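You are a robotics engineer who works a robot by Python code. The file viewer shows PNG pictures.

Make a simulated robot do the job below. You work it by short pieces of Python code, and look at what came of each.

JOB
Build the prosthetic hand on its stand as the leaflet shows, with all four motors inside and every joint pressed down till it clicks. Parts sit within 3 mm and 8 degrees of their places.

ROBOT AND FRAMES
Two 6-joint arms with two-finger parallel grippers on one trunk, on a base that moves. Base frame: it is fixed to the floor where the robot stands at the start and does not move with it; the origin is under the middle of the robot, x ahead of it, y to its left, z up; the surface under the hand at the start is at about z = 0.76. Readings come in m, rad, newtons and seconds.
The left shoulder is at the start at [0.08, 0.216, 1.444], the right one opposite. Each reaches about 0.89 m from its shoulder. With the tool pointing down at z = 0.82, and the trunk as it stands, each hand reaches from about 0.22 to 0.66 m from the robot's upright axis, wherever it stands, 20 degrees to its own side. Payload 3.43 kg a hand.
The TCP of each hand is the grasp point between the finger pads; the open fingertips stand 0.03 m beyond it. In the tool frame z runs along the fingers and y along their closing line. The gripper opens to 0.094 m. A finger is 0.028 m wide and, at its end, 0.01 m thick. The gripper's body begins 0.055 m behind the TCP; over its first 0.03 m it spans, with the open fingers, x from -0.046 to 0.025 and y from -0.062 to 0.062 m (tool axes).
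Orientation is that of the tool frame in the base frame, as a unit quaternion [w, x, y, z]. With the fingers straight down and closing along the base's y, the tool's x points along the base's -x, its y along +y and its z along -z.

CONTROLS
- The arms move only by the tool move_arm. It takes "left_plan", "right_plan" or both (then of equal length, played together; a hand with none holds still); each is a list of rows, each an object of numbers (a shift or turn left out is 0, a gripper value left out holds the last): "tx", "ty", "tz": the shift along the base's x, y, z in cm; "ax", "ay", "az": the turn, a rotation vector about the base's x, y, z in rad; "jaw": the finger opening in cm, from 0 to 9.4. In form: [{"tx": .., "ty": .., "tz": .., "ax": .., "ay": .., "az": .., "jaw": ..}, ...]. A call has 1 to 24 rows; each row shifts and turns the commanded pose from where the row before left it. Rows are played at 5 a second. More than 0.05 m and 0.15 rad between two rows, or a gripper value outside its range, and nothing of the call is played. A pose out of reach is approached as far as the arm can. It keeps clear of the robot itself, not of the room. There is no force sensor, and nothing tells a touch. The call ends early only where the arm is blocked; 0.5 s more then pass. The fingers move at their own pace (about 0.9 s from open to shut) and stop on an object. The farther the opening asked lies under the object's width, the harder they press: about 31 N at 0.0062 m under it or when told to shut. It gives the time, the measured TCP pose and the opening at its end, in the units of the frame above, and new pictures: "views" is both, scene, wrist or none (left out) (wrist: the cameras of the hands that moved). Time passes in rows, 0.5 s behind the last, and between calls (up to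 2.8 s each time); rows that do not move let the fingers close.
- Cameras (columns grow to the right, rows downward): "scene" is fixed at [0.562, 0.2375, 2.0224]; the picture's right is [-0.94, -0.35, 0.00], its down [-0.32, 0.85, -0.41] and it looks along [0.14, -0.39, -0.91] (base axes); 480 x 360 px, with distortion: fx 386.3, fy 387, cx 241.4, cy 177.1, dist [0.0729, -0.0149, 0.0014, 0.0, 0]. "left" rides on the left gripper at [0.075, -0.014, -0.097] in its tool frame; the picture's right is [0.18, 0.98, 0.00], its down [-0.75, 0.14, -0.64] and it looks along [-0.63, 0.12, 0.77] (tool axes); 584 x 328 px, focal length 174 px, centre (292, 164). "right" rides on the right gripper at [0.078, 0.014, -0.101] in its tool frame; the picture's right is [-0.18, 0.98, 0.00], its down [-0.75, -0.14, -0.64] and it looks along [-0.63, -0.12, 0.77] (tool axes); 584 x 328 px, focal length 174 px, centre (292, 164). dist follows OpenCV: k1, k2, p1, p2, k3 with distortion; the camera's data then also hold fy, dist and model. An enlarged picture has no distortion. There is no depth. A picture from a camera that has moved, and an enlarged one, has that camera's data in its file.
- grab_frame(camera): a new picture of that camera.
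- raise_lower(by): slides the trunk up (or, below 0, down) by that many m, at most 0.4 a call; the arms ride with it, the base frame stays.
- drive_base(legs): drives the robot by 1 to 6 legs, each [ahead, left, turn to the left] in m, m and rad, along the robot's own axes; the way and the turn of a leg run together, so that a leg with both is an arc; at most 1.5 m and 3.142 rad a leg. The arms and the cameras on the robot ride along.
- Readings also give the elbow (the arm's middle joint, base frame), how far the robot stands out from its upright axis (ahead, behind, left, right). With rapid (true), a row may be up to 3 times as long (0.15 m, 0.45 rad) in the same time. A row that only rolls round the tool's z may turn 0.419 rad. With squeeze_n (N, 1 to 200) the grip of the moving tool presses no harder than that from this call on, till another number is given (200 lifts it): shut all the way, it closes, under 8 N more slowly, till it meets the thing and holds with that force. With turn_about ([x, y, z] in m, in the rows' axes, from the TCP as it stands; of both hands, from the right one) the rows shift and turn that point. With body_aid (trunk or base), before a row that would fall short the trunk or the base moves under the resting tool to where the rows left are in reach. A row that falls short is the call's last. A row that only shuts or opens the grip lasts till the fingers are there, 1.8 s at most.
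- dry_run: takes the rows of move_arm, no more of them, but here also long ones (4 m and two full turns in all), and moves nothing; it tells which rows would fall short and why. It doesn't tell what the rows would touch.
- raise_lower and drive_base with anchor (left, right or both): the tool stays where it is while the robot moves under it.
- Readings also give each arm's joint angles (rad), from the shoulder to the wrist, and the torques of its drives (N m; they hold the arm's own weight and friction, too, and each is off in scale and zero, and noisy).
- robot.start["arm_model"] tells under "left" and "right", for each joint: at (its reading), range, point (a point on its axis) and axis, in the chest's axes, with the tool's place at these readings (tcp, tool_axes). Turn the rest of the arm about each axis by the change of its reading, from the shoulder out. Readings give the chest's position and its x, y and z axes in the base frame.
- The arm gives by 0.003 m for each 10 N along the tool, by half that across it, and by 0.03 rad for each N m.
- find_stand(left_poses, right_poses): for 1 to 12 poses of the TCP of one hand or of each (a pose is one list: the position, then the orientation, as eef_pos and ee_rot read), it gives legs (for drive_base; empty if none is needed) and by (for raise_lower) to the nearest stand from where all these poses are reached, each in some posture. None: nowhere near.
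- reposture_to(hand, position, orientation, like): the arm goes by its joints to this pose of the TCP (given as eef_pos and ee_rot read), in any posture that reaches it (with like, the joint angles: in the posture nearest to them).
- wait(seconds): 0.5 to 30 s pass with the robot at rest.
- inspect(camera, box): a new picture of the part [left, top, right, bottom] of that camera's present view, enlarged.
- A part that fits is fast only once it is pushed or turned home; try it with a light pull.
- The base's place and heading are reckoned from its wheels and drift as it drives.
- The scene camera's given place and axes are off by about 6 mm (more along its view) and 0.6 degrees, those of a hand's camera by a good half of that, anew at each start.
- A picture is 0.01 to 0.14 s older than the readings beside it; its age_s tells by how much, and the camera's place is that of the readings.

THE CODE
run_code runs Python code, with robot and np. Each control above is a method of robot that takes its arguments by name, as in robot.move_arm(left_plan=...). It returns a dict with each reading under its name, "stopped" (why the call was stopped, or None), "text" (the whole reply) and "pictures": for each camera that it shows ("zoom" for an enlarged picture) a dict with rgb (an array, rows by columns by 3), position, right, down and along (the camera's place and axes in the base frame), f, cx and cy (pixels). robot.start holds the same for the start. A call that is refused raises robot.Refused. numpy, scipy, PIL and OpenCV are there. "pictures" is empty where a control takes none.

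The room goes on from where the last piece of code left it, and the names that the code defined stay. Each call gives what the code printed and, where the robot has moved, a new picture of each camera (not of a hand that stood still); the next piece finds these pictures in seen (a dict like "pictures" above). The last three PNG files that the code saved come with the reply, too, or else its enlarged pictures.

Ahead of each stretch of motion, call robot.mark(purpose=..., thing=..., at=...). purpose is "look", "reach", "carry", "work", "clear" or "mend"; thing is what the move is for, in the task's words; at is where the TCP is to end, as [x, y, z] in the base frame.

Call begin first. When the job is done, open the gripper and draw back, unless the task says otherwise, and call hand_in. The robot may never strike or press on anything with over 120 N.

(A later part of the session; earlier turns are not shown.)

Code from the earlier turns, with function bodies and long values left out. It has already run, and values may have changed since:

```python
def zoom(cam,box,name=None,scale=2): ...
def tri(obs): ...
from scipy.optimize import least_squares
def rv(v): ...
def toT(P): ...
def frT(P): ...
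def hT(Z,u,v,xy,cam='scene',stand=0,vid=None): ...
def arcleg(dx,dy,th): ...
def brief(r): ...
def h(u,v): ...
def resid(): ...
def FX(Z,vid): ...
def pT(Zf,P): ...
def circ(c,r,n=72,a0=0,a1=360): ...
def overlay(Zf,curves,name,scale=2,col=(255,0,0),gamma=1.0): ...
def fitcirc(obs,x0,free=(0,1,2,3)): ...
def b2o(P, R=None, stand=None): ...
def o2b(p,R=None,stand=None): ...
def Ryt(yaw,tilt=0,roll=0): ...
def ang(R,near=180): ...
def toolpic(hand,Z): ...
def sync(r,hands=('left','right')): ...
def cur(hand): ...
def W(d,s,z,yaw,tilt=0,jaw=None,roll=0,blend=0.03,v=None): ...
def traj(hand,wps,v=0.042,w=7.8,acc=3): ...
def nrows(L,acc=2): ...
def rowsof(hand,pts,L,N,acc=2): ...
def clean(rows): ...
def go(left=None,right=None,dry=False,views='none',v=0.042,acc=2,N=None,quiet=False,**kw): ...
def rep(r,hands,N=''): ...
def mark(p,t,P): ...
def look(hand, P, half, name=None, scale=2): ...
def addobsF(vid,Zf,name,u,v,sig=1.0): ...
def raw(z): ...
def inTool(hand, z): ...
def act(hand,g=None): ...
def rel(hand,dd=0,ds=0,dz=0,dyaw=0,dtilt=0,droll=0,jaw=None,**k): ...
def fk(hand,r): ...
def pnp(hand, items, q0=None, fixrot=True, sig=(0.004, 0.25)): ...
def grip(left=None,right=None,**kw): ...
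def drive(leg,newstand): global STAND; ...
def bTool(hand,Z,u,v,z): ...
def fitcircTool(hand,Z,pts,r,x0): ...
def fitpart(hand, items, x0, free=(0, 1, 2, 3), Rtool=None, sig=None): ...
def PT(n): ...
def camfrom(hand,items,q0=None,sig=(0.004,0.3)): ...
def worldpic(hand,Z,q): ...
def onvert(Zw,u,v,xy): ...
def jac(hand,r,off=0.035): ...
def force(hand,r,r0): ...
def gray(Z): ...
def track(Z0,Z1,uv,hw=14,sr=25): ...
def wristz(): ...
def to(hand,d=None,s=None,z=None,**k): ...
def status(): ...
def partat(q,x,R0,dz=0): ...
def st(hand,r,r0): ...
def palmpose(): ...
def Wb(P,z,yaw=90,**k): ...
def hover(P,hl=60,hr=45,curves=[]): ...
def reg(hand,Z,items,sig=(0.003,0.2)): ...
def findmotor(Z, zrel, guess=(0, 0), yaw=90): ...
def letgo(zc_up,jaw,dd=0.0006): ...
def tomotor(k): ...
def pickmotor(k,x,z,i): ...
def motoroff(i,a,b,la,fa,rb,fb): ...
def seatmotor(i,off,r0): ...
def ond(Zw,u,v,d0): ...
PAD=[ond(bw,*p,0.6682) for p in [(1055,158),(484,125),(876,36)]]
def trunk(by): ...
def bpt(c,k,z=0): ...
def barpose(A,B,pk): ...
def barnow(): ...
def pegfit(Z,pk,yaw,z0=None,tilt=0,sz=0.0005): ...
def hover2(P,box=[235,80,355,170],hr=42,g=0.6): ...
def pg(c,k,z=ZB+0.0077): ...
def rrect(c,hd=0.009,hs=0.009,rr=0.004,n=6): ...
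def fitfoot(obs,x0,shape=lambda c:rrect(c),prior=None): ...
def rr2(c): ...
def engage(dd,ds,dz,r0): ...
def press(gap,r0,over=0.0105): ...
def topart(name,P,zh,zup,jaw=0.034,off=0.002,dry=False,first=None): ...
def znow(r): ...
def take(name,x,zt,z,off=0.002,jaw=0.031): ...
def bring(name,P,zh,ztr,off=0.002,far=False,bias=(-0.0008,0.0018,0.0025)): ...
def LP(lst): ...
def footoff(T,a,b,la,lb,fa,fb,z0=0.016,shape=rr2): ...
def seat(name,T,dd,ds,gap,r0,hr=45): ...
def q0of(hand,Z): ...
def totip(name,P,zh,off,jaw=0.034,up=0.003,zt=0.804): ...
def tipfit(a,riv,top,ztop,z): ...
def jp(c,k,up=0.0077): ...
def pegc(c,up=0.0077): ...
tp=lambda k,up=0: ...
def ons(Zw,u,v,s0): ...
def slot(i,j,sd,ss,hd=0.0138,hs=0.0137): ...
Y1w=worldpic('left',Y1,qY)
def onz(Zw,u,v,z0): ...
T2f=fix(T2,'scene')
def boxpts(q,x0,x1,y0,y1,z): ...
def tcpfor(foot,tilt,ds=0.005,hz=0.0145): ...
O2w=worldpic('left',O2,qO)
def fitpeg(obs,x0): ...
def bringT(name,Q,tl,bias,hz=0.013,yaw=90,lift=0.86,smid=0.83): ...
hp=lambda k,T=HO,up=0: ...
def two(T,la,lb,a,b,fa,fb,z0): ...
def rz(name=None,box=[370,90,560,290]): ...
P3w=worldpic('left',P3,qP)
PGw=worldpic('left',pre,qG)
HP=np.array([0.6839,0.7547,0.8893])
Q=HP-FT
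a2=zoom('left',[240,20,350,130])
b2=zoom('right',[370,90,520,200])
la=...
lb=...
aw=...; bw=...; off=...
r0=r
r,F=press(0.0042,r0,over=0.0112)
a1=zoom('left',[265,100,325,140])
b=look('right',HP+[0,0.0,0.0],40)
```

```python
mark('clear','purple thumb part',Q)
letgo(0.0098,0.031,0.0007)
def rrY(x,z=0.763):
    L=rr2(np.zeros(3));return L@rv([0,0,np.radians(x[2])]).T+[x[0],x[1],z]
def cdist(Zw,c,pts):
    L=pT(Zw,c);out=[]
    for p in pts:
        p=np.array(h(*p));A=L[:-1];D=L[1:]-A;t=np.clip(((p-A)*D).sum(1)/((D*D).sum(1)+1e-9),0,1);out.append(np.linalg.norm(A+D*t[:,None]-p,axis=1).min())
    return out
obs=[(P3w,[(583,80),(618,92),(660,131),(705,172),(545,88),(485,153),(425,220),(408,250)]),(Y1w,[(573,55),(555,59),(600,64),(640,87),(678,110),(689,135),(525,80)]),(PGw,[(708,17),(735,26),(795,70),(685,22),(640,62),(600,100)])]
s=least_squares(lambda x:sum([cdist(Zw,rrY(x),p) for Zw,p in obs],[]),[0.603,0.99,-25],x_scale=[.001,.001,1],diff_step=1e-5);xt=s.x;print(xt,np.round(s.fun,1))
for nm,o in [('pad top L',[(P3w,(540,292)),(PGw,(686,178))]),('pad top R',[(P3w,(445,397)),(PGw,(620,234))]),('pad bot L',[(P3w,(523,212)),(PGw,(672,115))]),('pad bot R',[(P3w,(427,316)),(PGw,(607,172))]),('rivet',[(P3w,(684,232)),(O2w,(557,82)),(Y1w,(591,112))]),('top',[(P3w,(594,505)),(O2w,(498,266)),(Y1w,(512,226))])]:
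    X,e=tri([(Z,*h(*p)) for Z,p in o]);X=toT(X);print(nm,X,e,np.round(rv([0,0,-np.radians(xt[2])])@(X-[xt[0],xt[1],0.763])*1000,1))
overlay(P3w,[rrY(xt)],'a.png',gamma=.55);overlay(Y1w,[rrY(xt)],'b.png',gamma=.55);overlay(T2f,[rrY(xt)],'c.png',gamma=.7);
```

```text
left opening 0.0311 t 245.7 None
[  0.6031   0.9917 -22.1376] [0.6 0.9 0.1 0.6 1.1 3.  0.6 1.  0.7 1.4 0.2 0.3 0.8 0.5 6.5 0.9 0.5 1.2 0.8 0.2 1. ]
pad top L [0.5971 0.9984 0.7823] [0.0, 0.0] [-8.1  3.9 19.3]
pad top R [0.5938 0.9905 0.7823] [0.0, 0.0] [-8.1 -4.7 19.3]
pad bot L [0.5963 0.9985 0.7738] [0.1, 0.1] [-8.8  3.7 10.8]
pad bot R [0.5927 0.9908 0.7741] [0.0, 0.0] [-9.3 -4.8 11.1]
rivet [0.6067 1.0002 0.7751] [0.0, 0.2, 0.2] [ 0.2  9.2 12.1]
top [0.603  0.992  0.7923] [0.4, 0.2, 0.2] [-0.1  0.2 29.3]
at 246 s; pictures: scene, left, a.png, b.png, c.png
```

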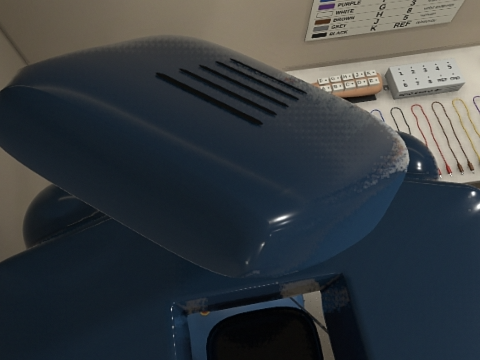

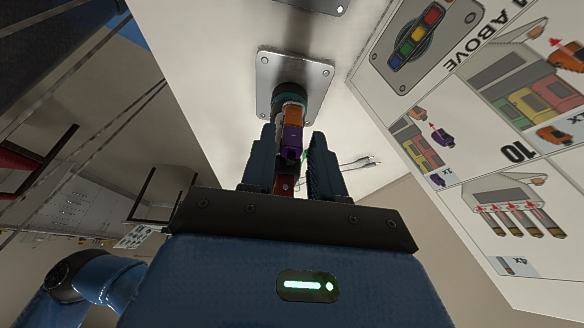

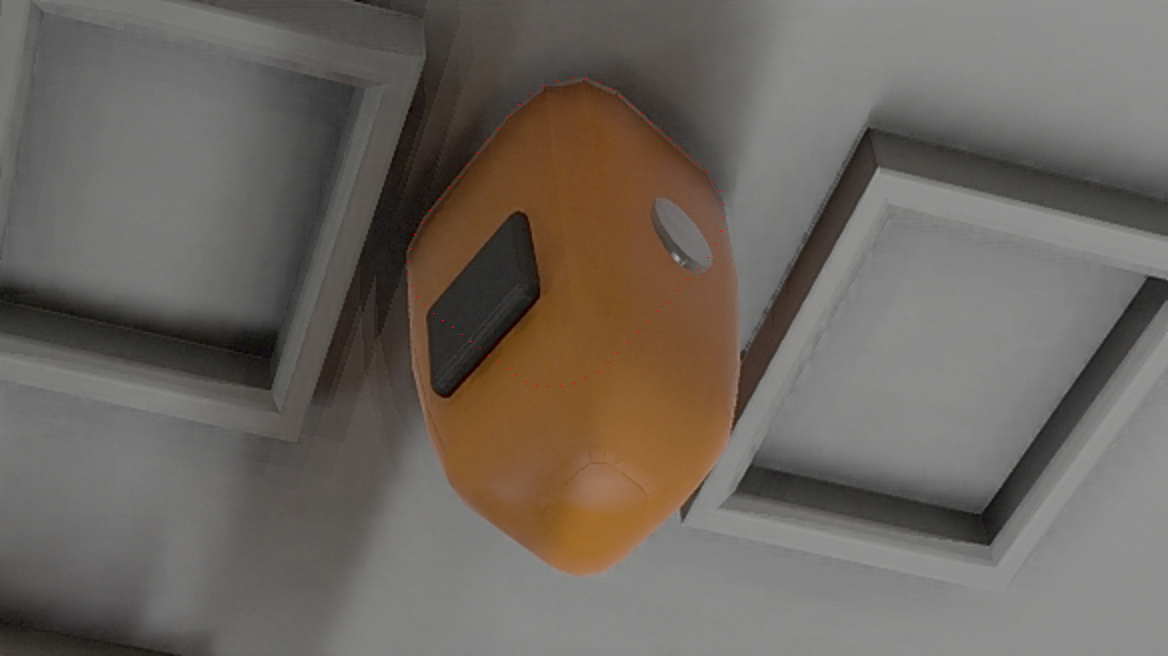

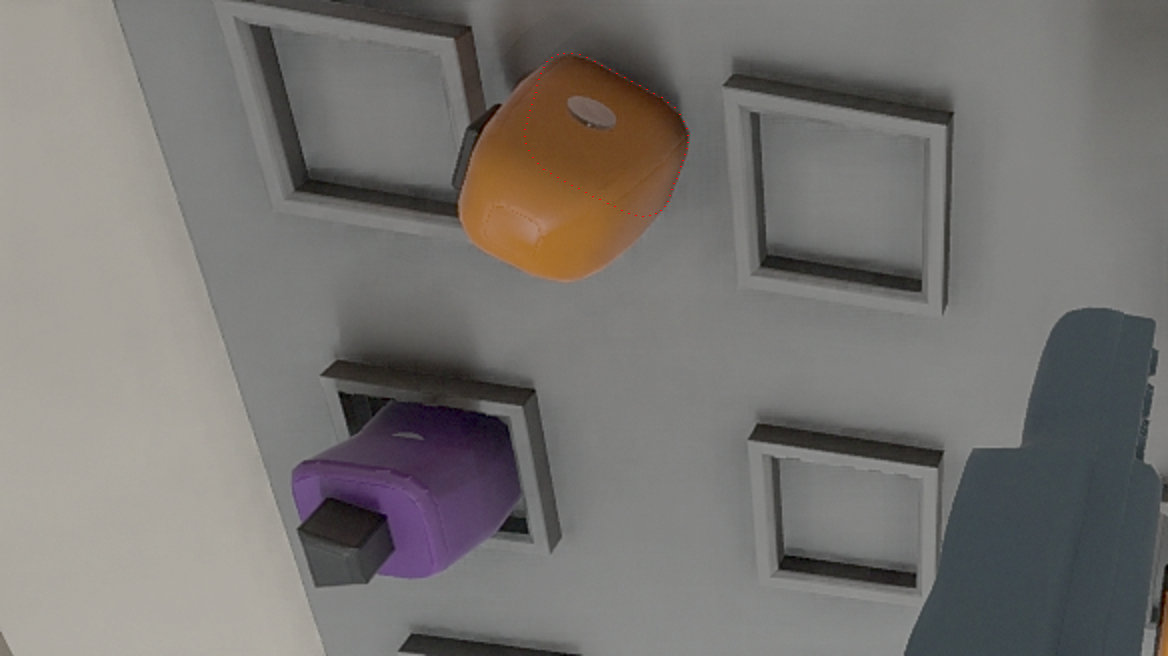

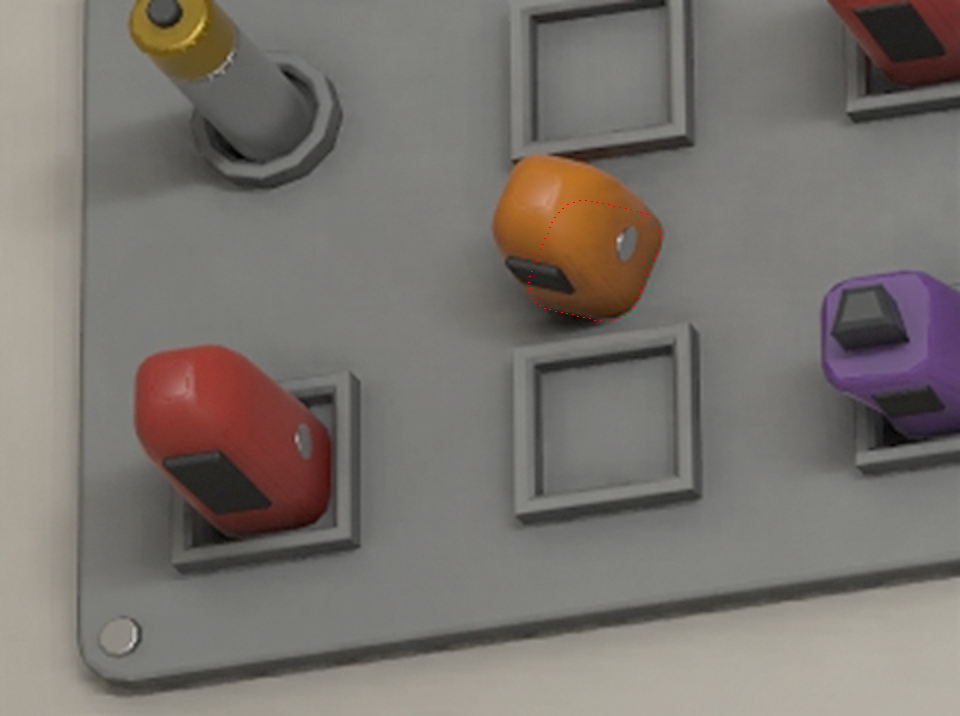

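```python
TL=12;YT=90-22.4;FTip=np.array([0.6031,0.9917,0.763])
o=tcpfor(np.zeros(3),TL,0.003,0.0098);P=FTip+rv([0,0,np.radians(YT-90)])@(o+[-0.0003,0,0]);print(P,o)
mark('reach','orange thumb tip',P+[0,0,0.04])
c=cur('left')
wl=[W(c[0],c[1]+0.055,c[2]+0.004,90,21,jaw=0.034,blend=0.022),W(P[0]+0.0003,P[1]-0.002,P[2]+0.075,YT,TL,blend=0.022),W(P[0]+0.0003,P[1]-0.002,P[2]+0.043,YT,TL)]
d=go(wl+[W(*P,YT,TL)],dry=True)
if 'every row' in d['text']:
    r=go(wl,v=0.036)
    a=look('left',FTip+[0,0.003,0.012],70);overlay(a,[],'a.png',gamma=.55)
    a2=zoom('left',[200,30,400,190]);a2['raw']=a2;overlay(a2,[],'c.png',gamma=.55)
    HT=HP+[0,0.0044,0.0257]
    b=look('right',HT+[0,-0.004,-0.006],45);overlay(b,[hp('FL',HT)[None],hp('FR',HT)[None]],'b.png',gamma=.6)
```

```text
[0.6063 1.0004 0.8021] [0.     0.0092 0.0391]
10 rows; every row is in reach
left 10 t 248.2 at [0.606  0.9993 0.8435] [67.9 12.  -0.2] err mm [-0.7  0.9 -1.6] open 0.0342 chest z 1.4163 
   q [0.572, 0.25, 0.0, 1.344, 0.122, -1.765, -2.527] tq [-0.02, 10.48, 0.47, 9.8, 0.02, -0.13, 0.08]
at 248 s; pictures: scene, left, a.png, c.png, b.png
```

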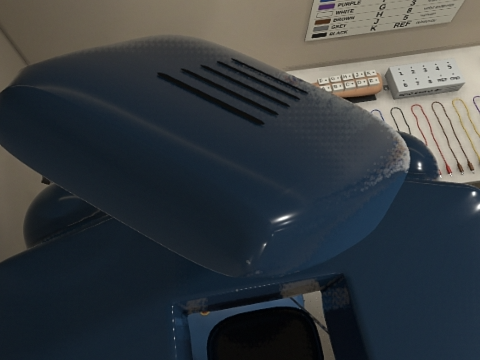

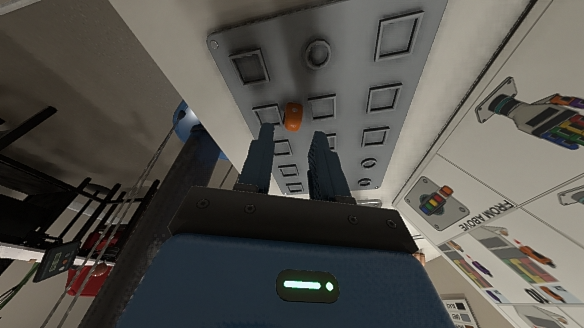

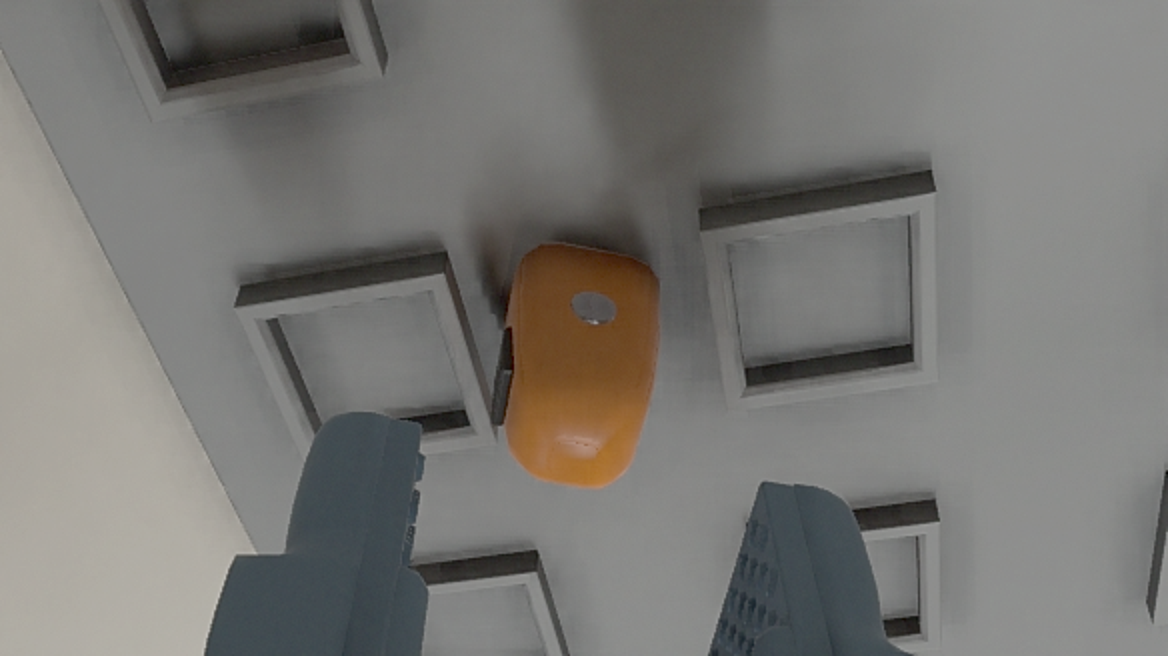

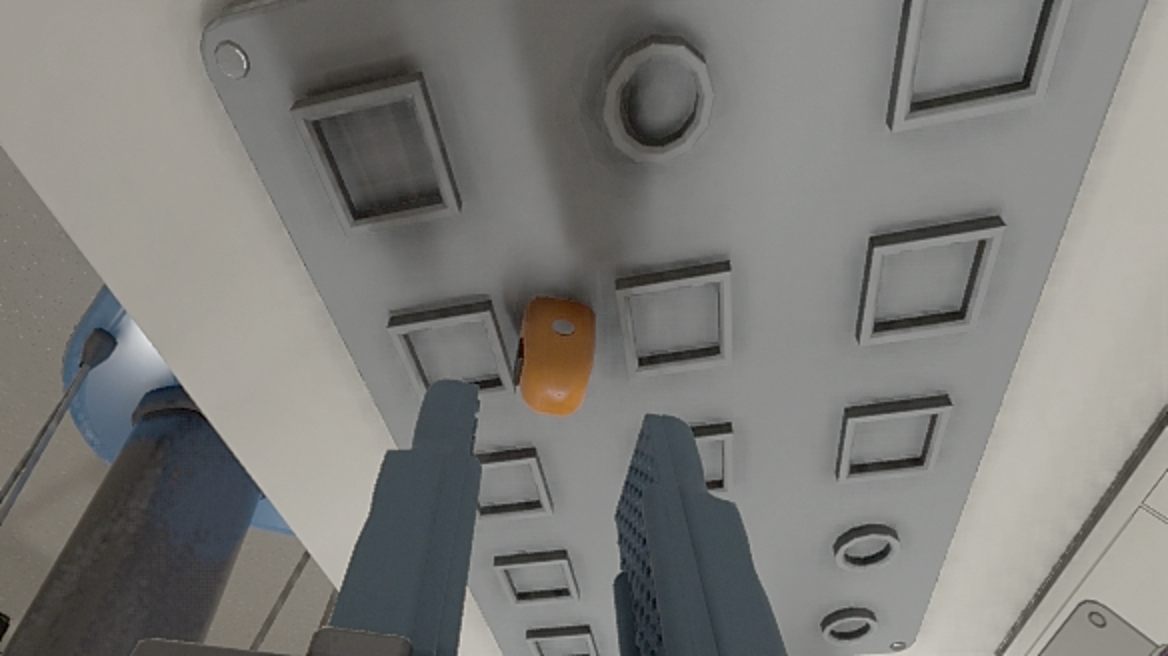

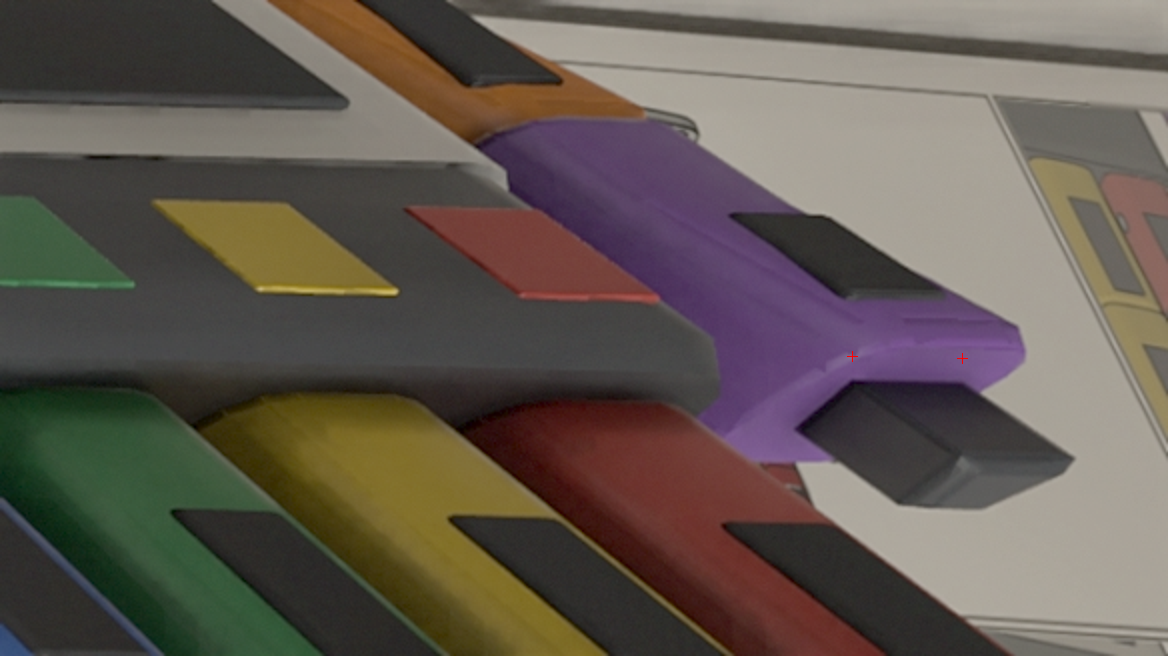

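```python
it=[(a,slot(0,3,-1,1),235,308),(a,slot(0,3,1,1),444,274),(a,slot(0,3,1,-1),496,442),(a,slot(1,3,-1,1),699,231),(a,slot(1,3,1,1),935,193),(a,slot(1,3,1,-1),937,381),(a,slot(1,3,-1,-1),727,409),(a,slot(0,4,-1,-1),152,121),(a,slot(0,4,1,-1),382,78),(a,slot(0,2,1,1),537,572),(a,slot(1,2,1,1),939,521),
 (a2,slot(2,3,-1,1),873,249),(a2,slot(2,3,1,1),1005,227),(a2,slot(2,3,-1,-1),859,344),(a2,slot(2,4,-1,-1),891,131),(a2,slot(0,4,-1,1),291,111),(a2,slot(2,2,1,1),953,405),(a2,slot(2,2,-1,-1),838,480)]
qT,e=pnp('left',it,act('left',a['raw']),sig=(0.003,0.2));print(qT,e,cur('left'),'need',P-qT[:3])
aw=worldpic('left',a,qT)
s=least_squares(lambda x:cdist(aw,rrY(x),[(545,243),(560,242),(595,249),(630,257),(650,267),(659,283),(523,257)]),xt,x_scale=[.001,.001,1],diff_step=1e-5);print(s.x,np.round(s.fun,1))
overlay(aw,[rrY(xt)],'a.png',gamma=.55);
```

```text
[ 0.6066  1.0013  0.8427 67.8942 12.2296 -0.1378] 1.6 [ 0.6066  0.9984  0.8451 67.6    12.      0.      0.034 ] need [-0.0003 -0.0009 -0.0406]
[  0.6033   0.9919 -24.2389] [0.1 0.2 0.4 0.2 0.1 0.5 0.5]
at 248 s; pictures: a.png
```

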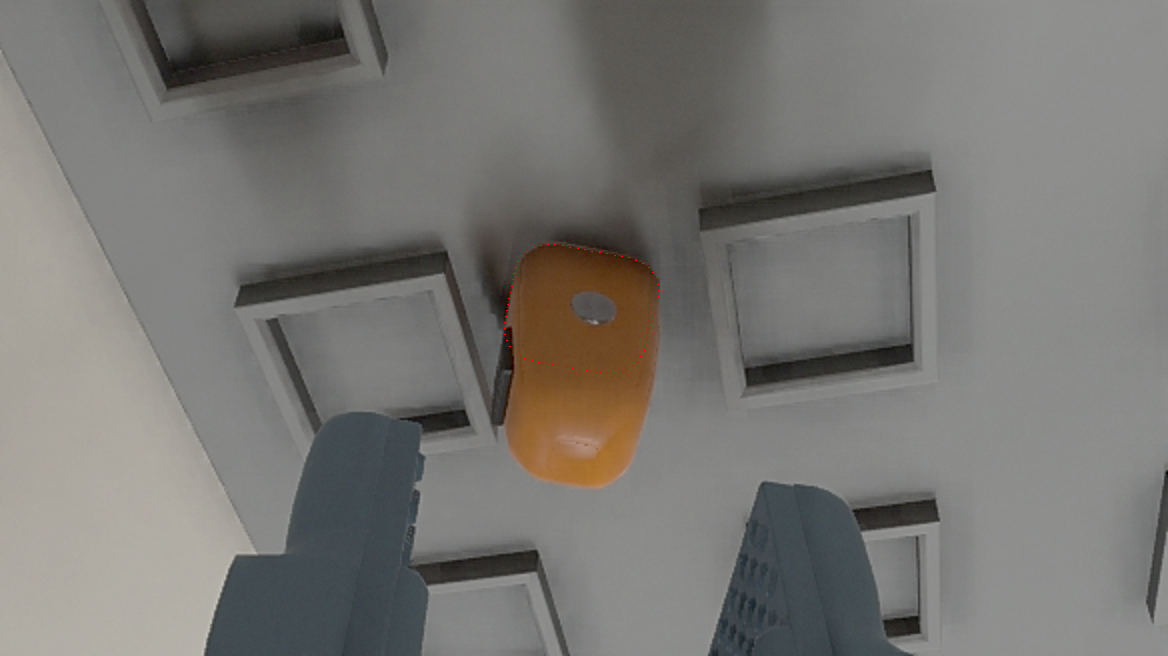

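```python
mark('reach','orange thumb tip',P)
r=go([rel('left',0,-0.0001,-0.0402,-1.1,jaw=0.030)],v=0.02,quiet=True)
pre=zoom('left',[225,70,365,175]);pre['raw']=pre
r=grip(left=0);rep(r,['left'])
H=zoom('left',[225,70,365,175]);H['raw']=H;overlay(H,[],'c.png',gamma=.5);overlay(pre,[],'a.png',gamma=.5);
```

```text
left opening 0.0181 t 250.4 None
left  t 250.4 at [0.6066 0.9978 0.8033] [66.4 11.8 -0.4] err mm [-0.1 -0.4 -1.6] open 0.0181 chest z 1.4163 
   q [0.571, 0.274, 0.0, 1.18, 0.119, -1.623, -2.566] tq [0.62, 9.24, 0.18, 7.56, -0.27, -0.03, -0.03]
at 250 s; pictures: scene, left, c.png, a.png
```

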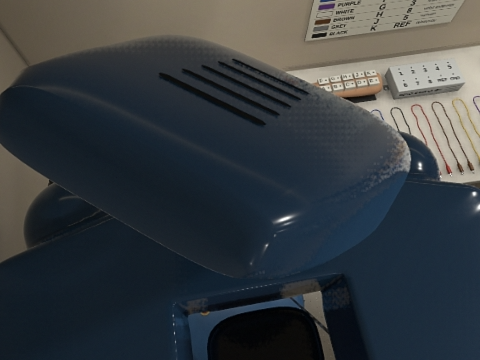

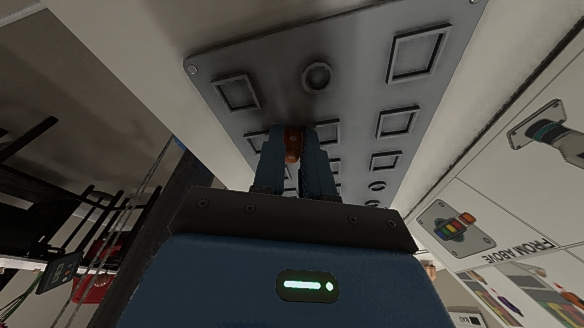

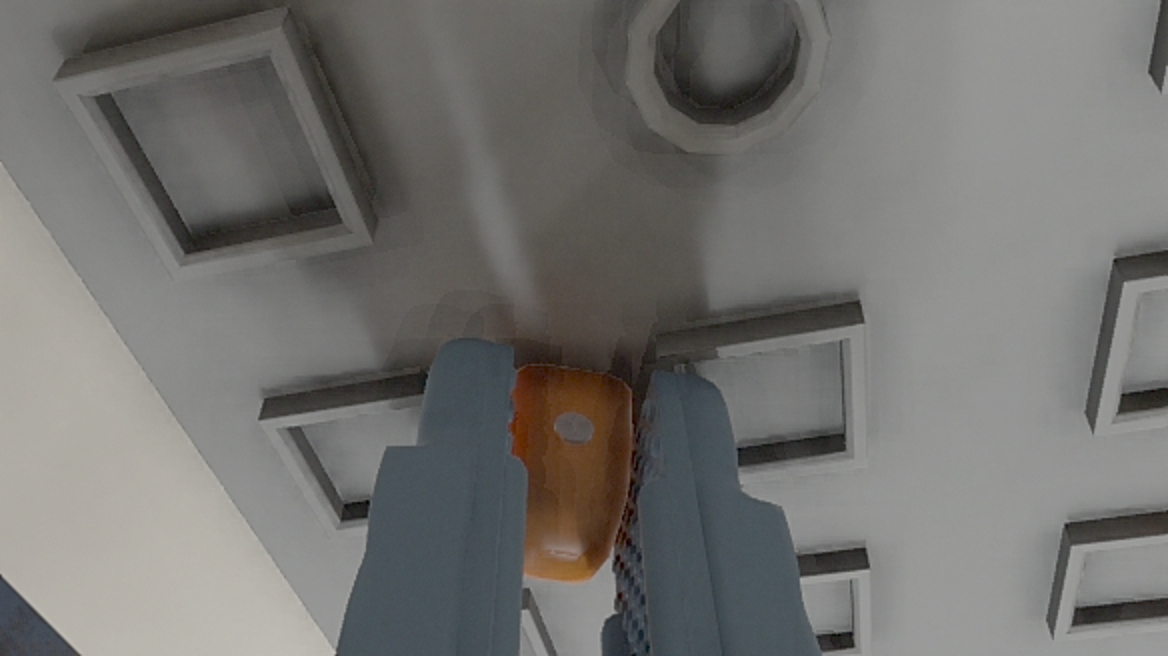

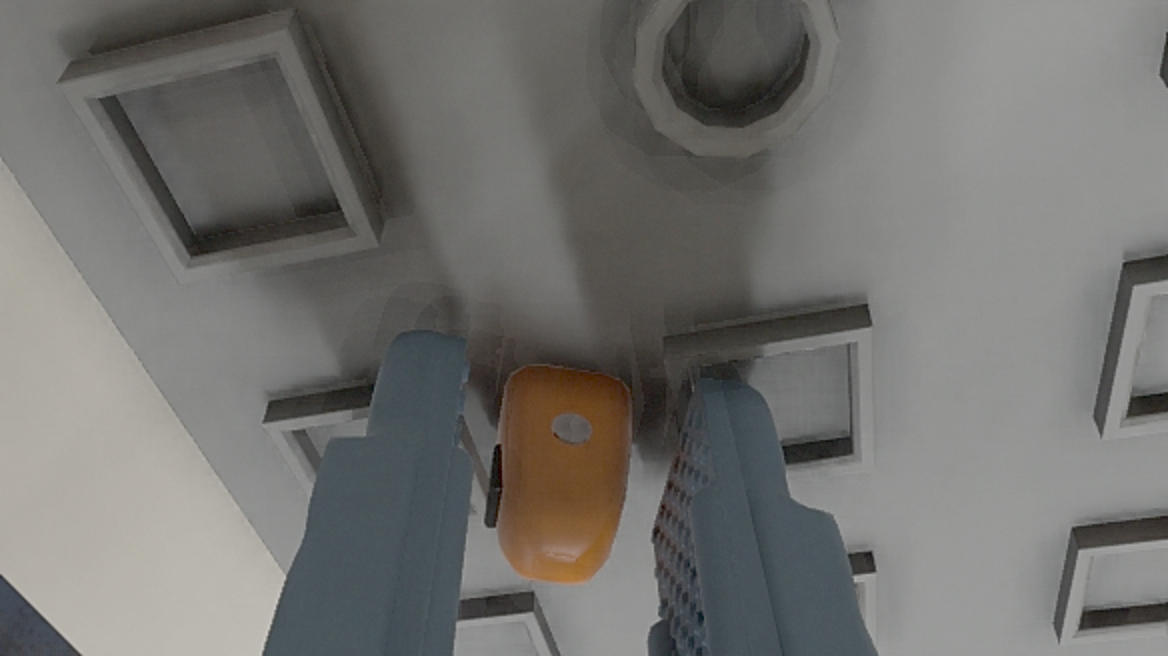

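```python
it=[(H,slot(0,3,-1,1),259,420),(H,slot(1,3,1,1),864,325),(H,slot(1,3,1,-1),867,467),(H,slot(0,4,-1,1),54,80),(H,slot(0,4,-1,-1),177,280),(H,slot(0,4,1,-1),372,244),(H,slot(2,3,-1,1),1122,282),(H,slot(2,3,-1,-1),1094,436),(H,slot(1,2,1,1),869,570),(H,slot(2,2,-1,1),1070,543),(H,slot(2,2,-1,-1),1054,640)]
qG,e=pnp('left',it,act('left',H),sig=(0.003,0.2));print(qG,e,cur('left'))
Hw=worldpic('left',H,qG)
s=least_squares(lambda x:cdist(Hw,rrY(x),[(520,369),(532,365),(545,365),(575,369),(605,374),(622,380),(631,392)]),xt,x_scale=[.001,.001,1],diff_step=1e-5);print(s.x,np.round(s.fun,1))
FT=rv([0,0,np.radians(90-qG[3])])@(np.array([s.x[0],s.x[1],0.763])-qG[:3]);print('foot-tcp',FT,'yaw in hand',s.x[2]-(qG[3]-90))
Q=HT-FT;print(Q)
assert abs(FT[1]+0.009)<0.004 and abs(FT[2]+0.039)<0.004
Qc=Q+np.array([0.0012,-0.0006,0.0035]);hz=0.0125
mark('carry','orange thumb tip',Q+[0,0,hz])
wl=[to('left',z=0.87,blend=0.03),W(Qc[0]-0.004,0.83,Qc[2]+hz+0.011,90,TL,blend=0.03),W(Qc[0],Qc[1],Qc[2]+hz+0.011,90,TL,blend=0.005),W(Qc[0],Qc[1],Qc[2]+hz,90,TL)]
d=go(wl+[W(Qc[0],Qc[1],Qc[2]-0.012,90,TL)],dry=True)
if 'every row' in d['text']:
    r=go(wl,v=0.036)
    a1=zoom('left',[265,100,325,140]);a1['raw']=a1;overlay(a1,[],'a.png',gamma=.5)
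    a2=zoom('left',[240,20,350,130]);a2['raw']=a2;overlay(a2,[],'c.png',gamma=.7)
    b=look('right',HT+[0,0.0,0.0],45);overlay(b,[],'b.png',gamma=.6)
    b2=zoom('right',[370,90,520,200]);b2['raw']=b2
```

```text
[ 0.6079  1.0009  0.8019 66.5153 11.9933 -0.4008] 1.2 [ 0.6066  0.9983  0.8049 66.5    12.     -0.      0.    ]
[  0.6043   0.9914 -22.5204] [0.1 0.  0.  0.2 0.1 0.1 0.1]
foot-tcp [ 0.0005 -0.0101 -0.0389] yaw in hand 0.9642548421052197
[0.6834 0.7692 0.9539]
11 rows; left hand would fall short: row 8 (row 8: joint 5 at its end (1 is at the shoulder); short by 0.02 m and 0.017 rad; another posture of the arm reaches the last pose; with body_aid the robot looks for a place from which the rows are in reach)
at 250 s; pictures: scene
```

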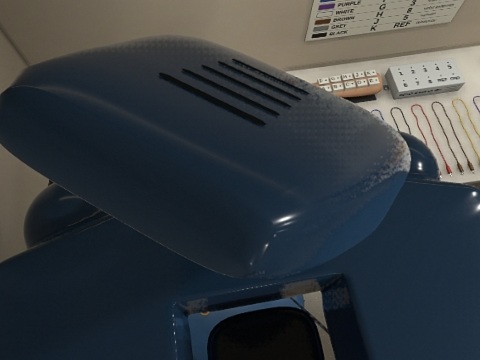

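```python
r=trunk(0.04)
Qc=Q+np.array([0.0012,-0.0006,0.0035])
wl=[W(0.625,0.96,0.90,75,TL,blend=0.03),W(Qc[0]-0.004,0.83,Qc[2]+hz+0.014,90,TL,blend=0.03),W(Qc[0],Qc[1],Qc[2]+hz+0.014,90,TL,blend=0.005),W(Qc[0],Qc[1],Qc[2]+hz,90,TL)]
d=go(wl+[W(Qc[0],Qc[1],Qc[2]-0.012,90,TL)],dry=True)
if 'every row' in d['text']:
    r=go(wl,v=0.036)
    a1=zoom('left',[265,100,325,140]);a1['raw']=a1;overlay(a1,[],'a.png',gamma=.5)
    a2=zoom('left',[240,20,350,130]);a2['raw']=a2;overlay(a2,[],'c.png',gamma=.7)
    b=look('right',HT+[0,0.0,0.0],45);overlay(b,[],'b.png',gamma=.6)
    b2=zoom('right',[360,80,510,190]);b2['raw']=b2
```

```text
None 1.4163 1.4536
left  t 251.5 at [0.6062 0.9996 0.8417] [66.5 12.  -0.1] err mm [-0.5  1.4 -3.2] open 0.0181 chest z 1.4536 
   q [0.571, 0.272, 0.0, 1.185, 0.117, -1.628, -2.566] tq [0.04, 11.4, 0.5, 8.89, -0.06, -0.16, -0.01]
right  t 251.5 at [0.6025 0.4502 0.9843] [191.7  -0.1   0. ] err mm [2.5 0.2 1.3] open 0.0475 chest z 1.4536 
   q [-0.234, 0.04, 0.0, 1.95, 0.0, -1.988, 0.038] tq [0.01, 8.13, -0.35, 7.36, -0.04, -0.2, 0.06]
10 rows; every row is in reach
left 11 t 254.1 at [0.6815 0.7691 0.9651] [90.1 12.1 -0.1] err mm [-3.1  0.5 -4.8] open 0.0181 chest z 1.4537 
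   q [0.03, 0.227, 0.0, 1.637, 0.22, -1.864, -1.545] tq [-0.06, 10.5, 0.15, 9.43, 0.18, 0.12, -0.1]
at 254 s; pictures: scene, right, left, a.png, c.png, b.png
```

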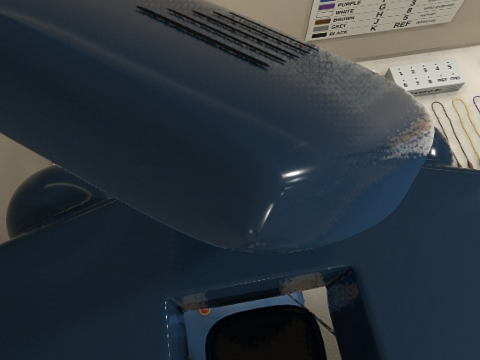

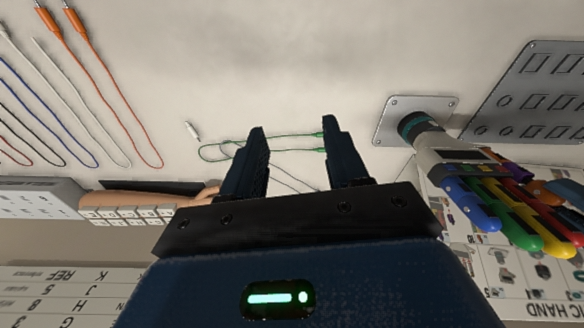

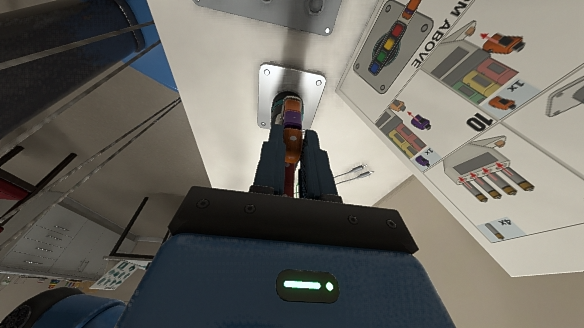

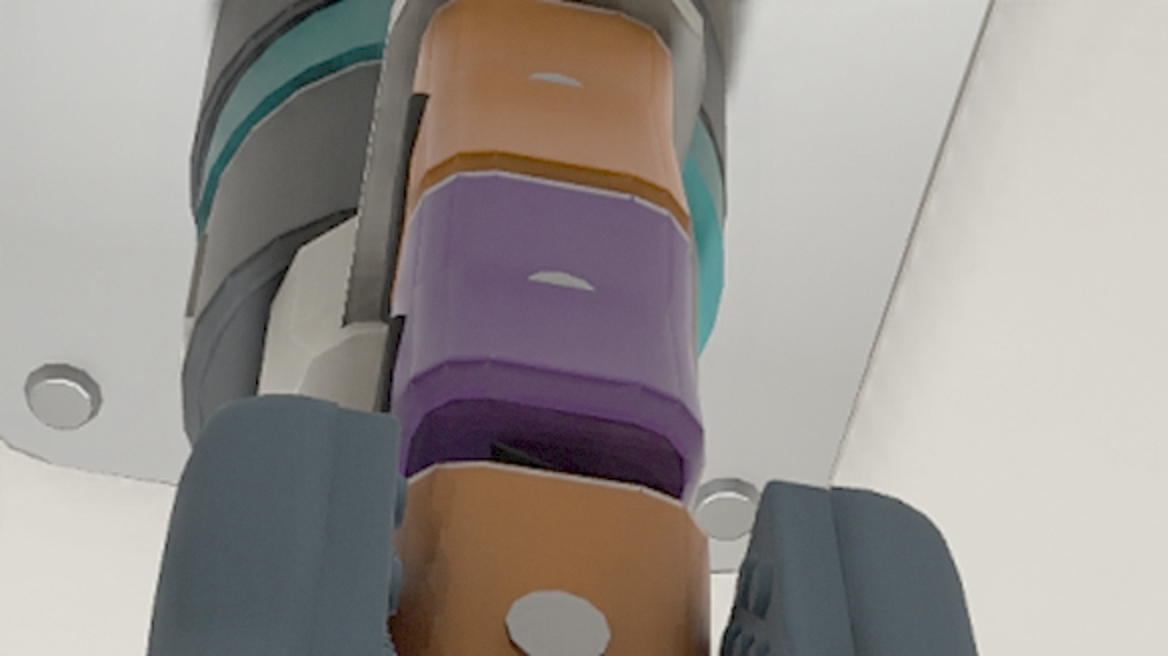

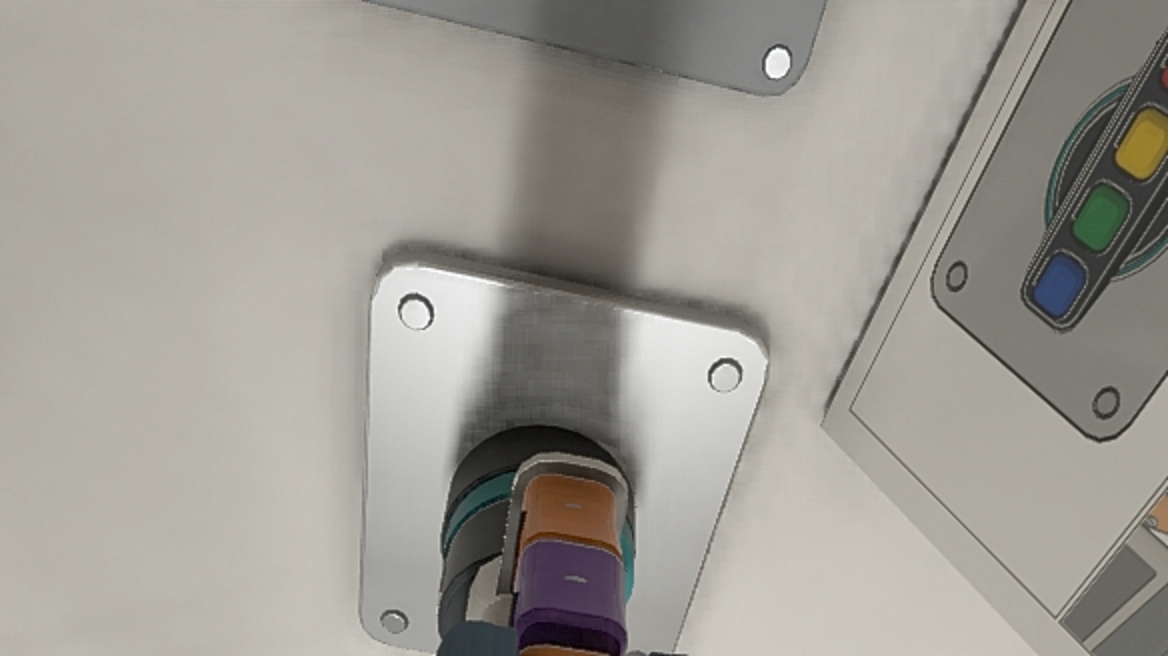

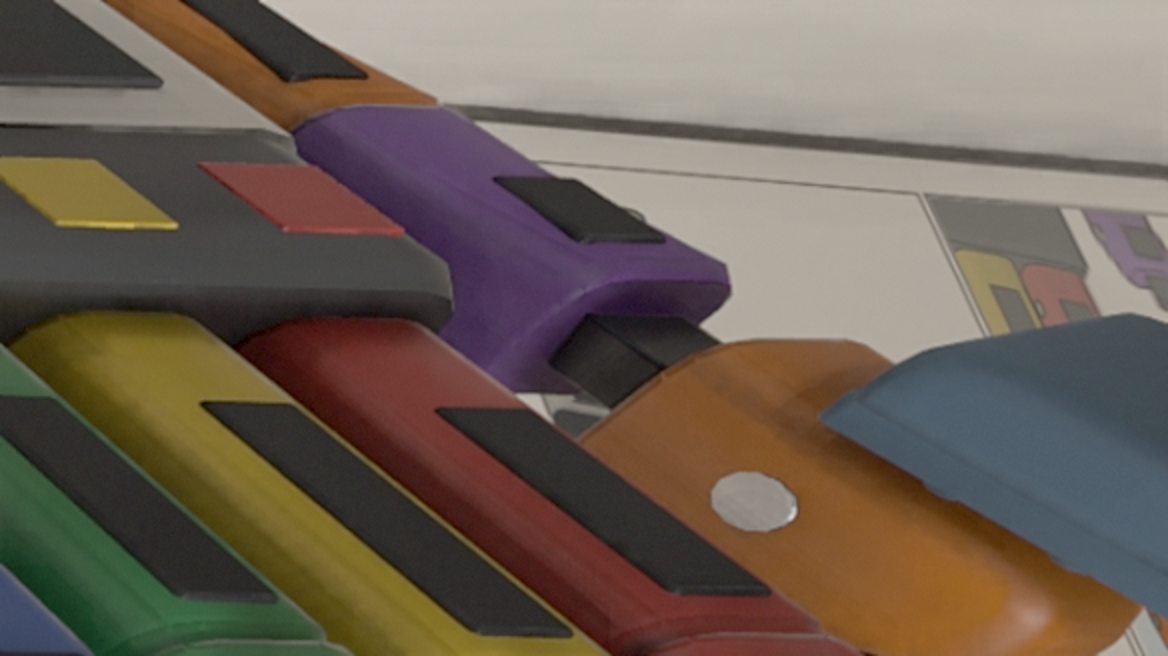

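```python
la=[(a1,hp('FL',HT),493,441),(a1,hp('FL',HT),493,441),(a1,PT('sFR'),63,402),(a1,PT('sBR'),728,513),(a2,PT('sFL'),416,314),(a2,PT('sBL'),725,377)]
lb=[(b,hp('FR',HT),586,315),(b,hp('FL',HT),683,317),(b,hp('BR',HT),549,363)]
off,aw,bw,ql=two(HT,la,lb,a1,b,[(490,462),(620,482),(440,464),(410,478),(660,491),(690,510)],[(750,339),(835,339),(715,346),(665,371),(620,405),(585,434),(865,345)],0.009)
overlay(aw,[rr2(HT+off),rr2(HT),hp('FL',HT)[None],hp('BL',HT)[None]],'a.png',gamma=.5);overlay(bw,[rr2(HT+off),rr2(HT),hp('FL',HT)[None],hp('FR',HT)[None],PAD[0][None]],'b.png',gamma=.6);
print(r['left_joint torques'])
```

```text
tool [ 0.6836  0.7715  0.9635 90.075  12.3248 -0.0452] 0.7 1.2 
off [-0.   1.9  8.9] [0.8 0.4 0.2 0.3 0.6 0.1 0.2 0.1 0.8 0.2 0.2 0.5 1.1] foot-tcp [  0.3 -10.6 -39.6]
[-0.06, 10.5, 0.15, 9.43, 0.18, 0.12, -0.1]
at 254 s; pictures: a.png, b.png
```

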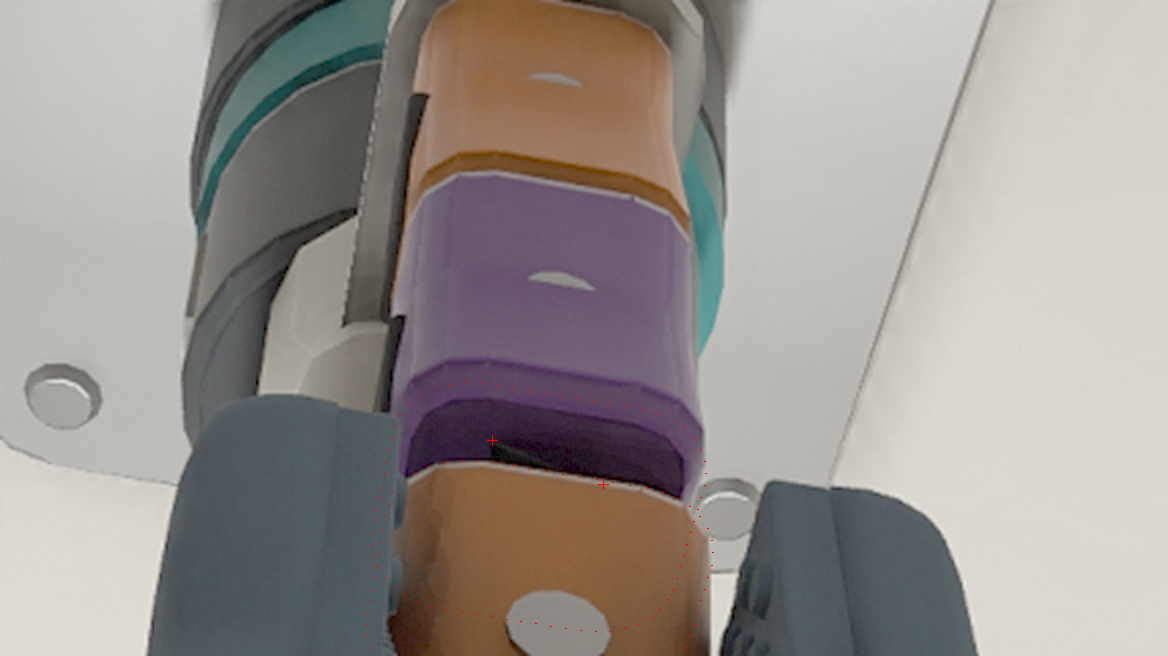

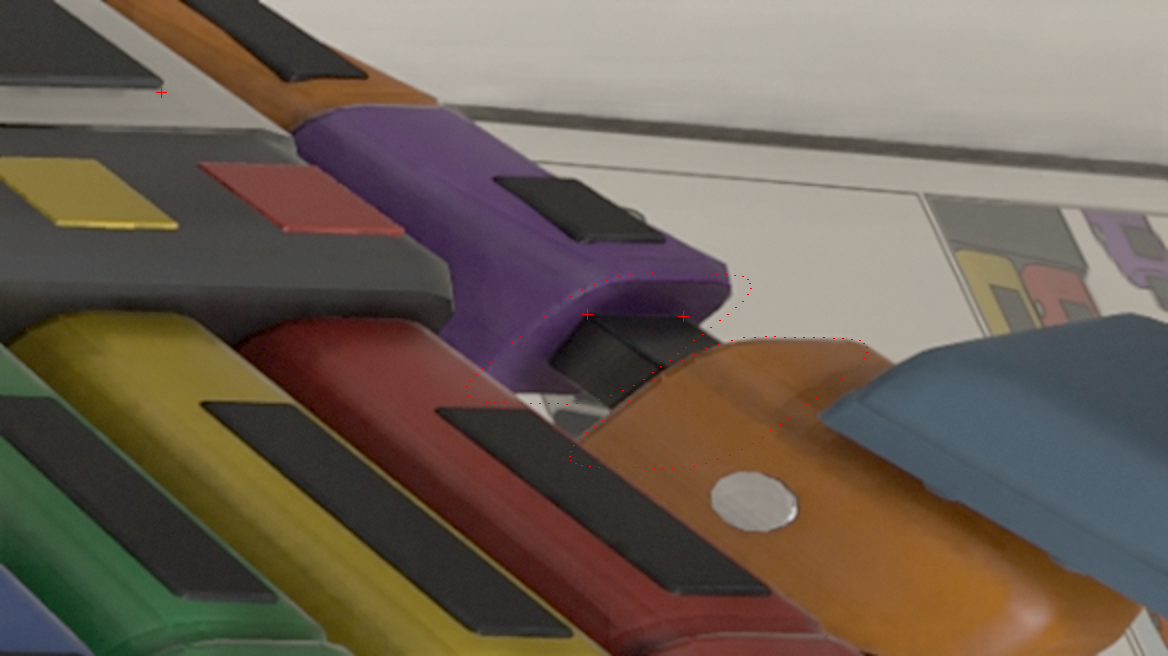

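```python
r0=r;mark('carry','orange thumb tip',Q)
r=go([rel('left',0.0,-0.0014,-0.0004,blend=0.0006),rel('left',0.0,-0.0014,-0.0048)],v=0.005,acc=1,quiet=True);F=st('left',r,r0)
a1=zoom('left',[265,100,325,140]);a1['raw']=a1;overlay(a1,[],'a.png',gamma=.5)
b=look('right',HT+[0,0.0,0.0],45);overlay(b,[],'b.png',gamma=.6);
```

```text
cmd [0.6846 0.7672 0.9651] read [0.6829 0.7673 0.9634] F [0.  0.  1.9] open 0.0181 [0.33, 9.61, 0.28, 8.79, 0.17, 0.12, -0.04]
at 255 s; pictures: scene, a.png, b.png
```

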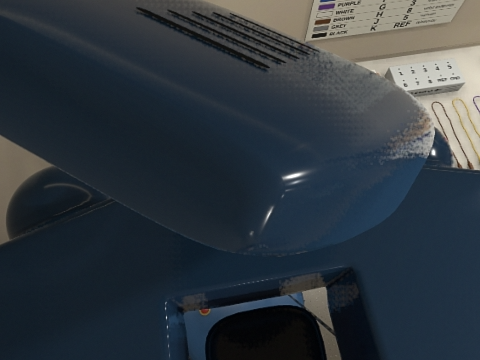

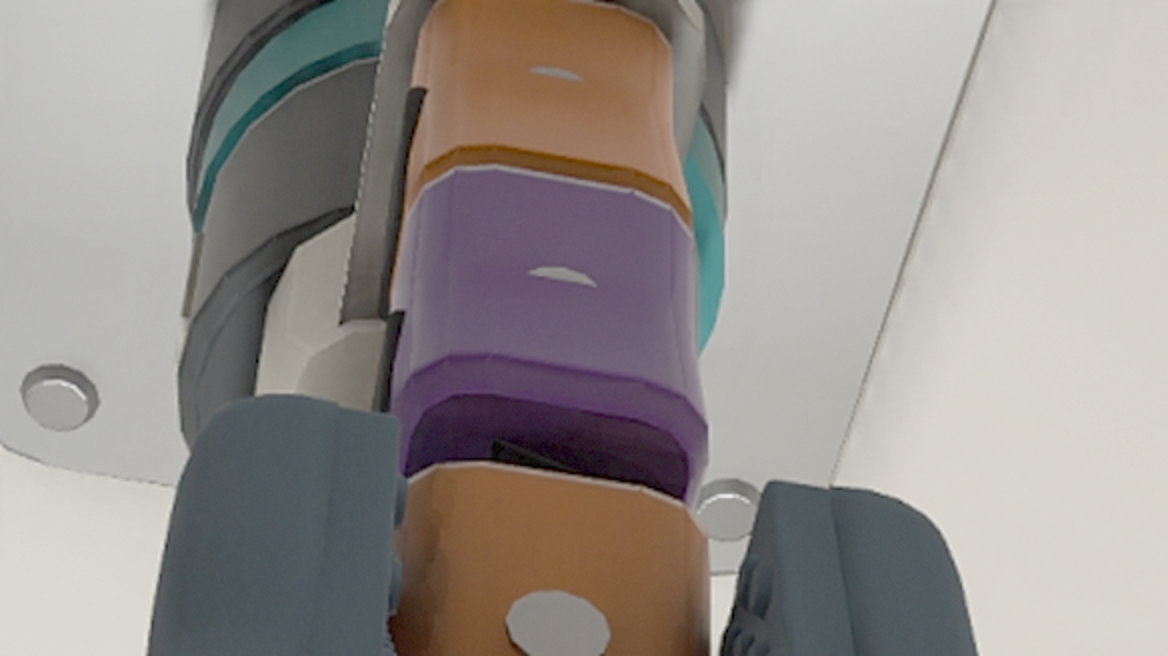

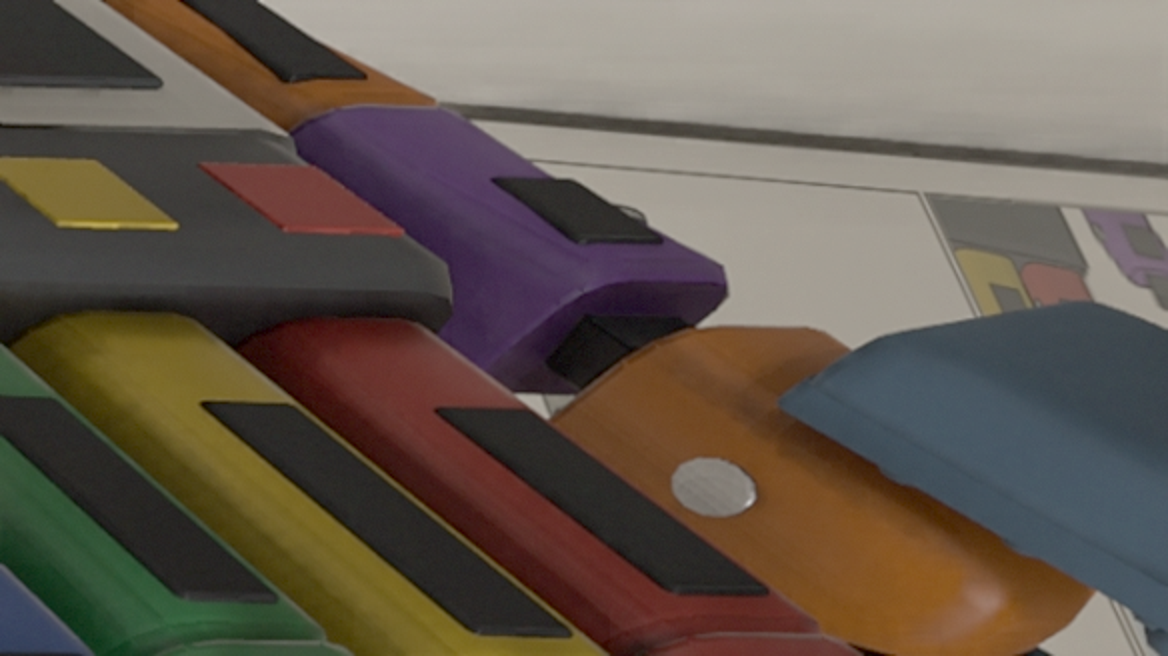

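```python
print(r['chest position'],r0['chest position'])
la=[(a1,hp('FL',HT),493,438),(a1,hp('FL',HT),493,438),(a1,PT('sFR'),59,403),(a1,PT('sBR'),729,514)]
lb=[(b,hp('FR',HT),584,315),(b,hp('FL',HT),681,317),(b,hp('BR',HT),547,363)]
off,aw,bw,ql=two(HT,la,lb,a1,b,[(490,462),(620,482),(440,464),(410,478),(660,491),(690,510)],[(712,327),(795,327),(678,333),(630,355),(585,389),(553,418),(825,333)],0.007)
```

```text
[0.5813, 0.1194, 1.455] [0.582, 0.1195, 1.4537]
tool [ 0.6838  0.7694  0.9613 90.0463 12.2319 -0.0776] 0.6 1.1 
off [0.1 0.2 7.2] [0.8 0.4 0.3 0.6 1.  0.4 0.7 0.2 0.8 0.3 0.5 0.5 1. ] foot-tcp [  0.3 -10.1 -39.1]
at 255 s; pictures: none, as the robot has not moved
```

```python
mark('work','orange thumb tip',Q)
r=go([rel('left',0,-0.0002,-0.003)],v=0.006,acc=1,quiet=True);F=st('left',r,r0)
if F[2]<8:
    r,F=press(0.0045,r0,over=0.0115)
print(r['chest position'])
a1=zoom('left',[265,100,325,140]);a1['raw']=a1;overlay(a1,[],'a.png',gamma=.5)
b=look('right',HT+[0,0.0,0.0],45);overlay(b,[],'b.png',gamma=.6);
```

```text
cmd [0.6846 0.767  0.9621] read [0.6833 0.7671 0.9617] F [-0.9  0.8  8.1] open 0.0181 [-0.06, 8.43, 0.8, 6.38, 0.03, 0.26, 0.03]
[0.5808, 0.1198, 1.4551]
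at 255 s; pictures: scene, a.png, b.png
```

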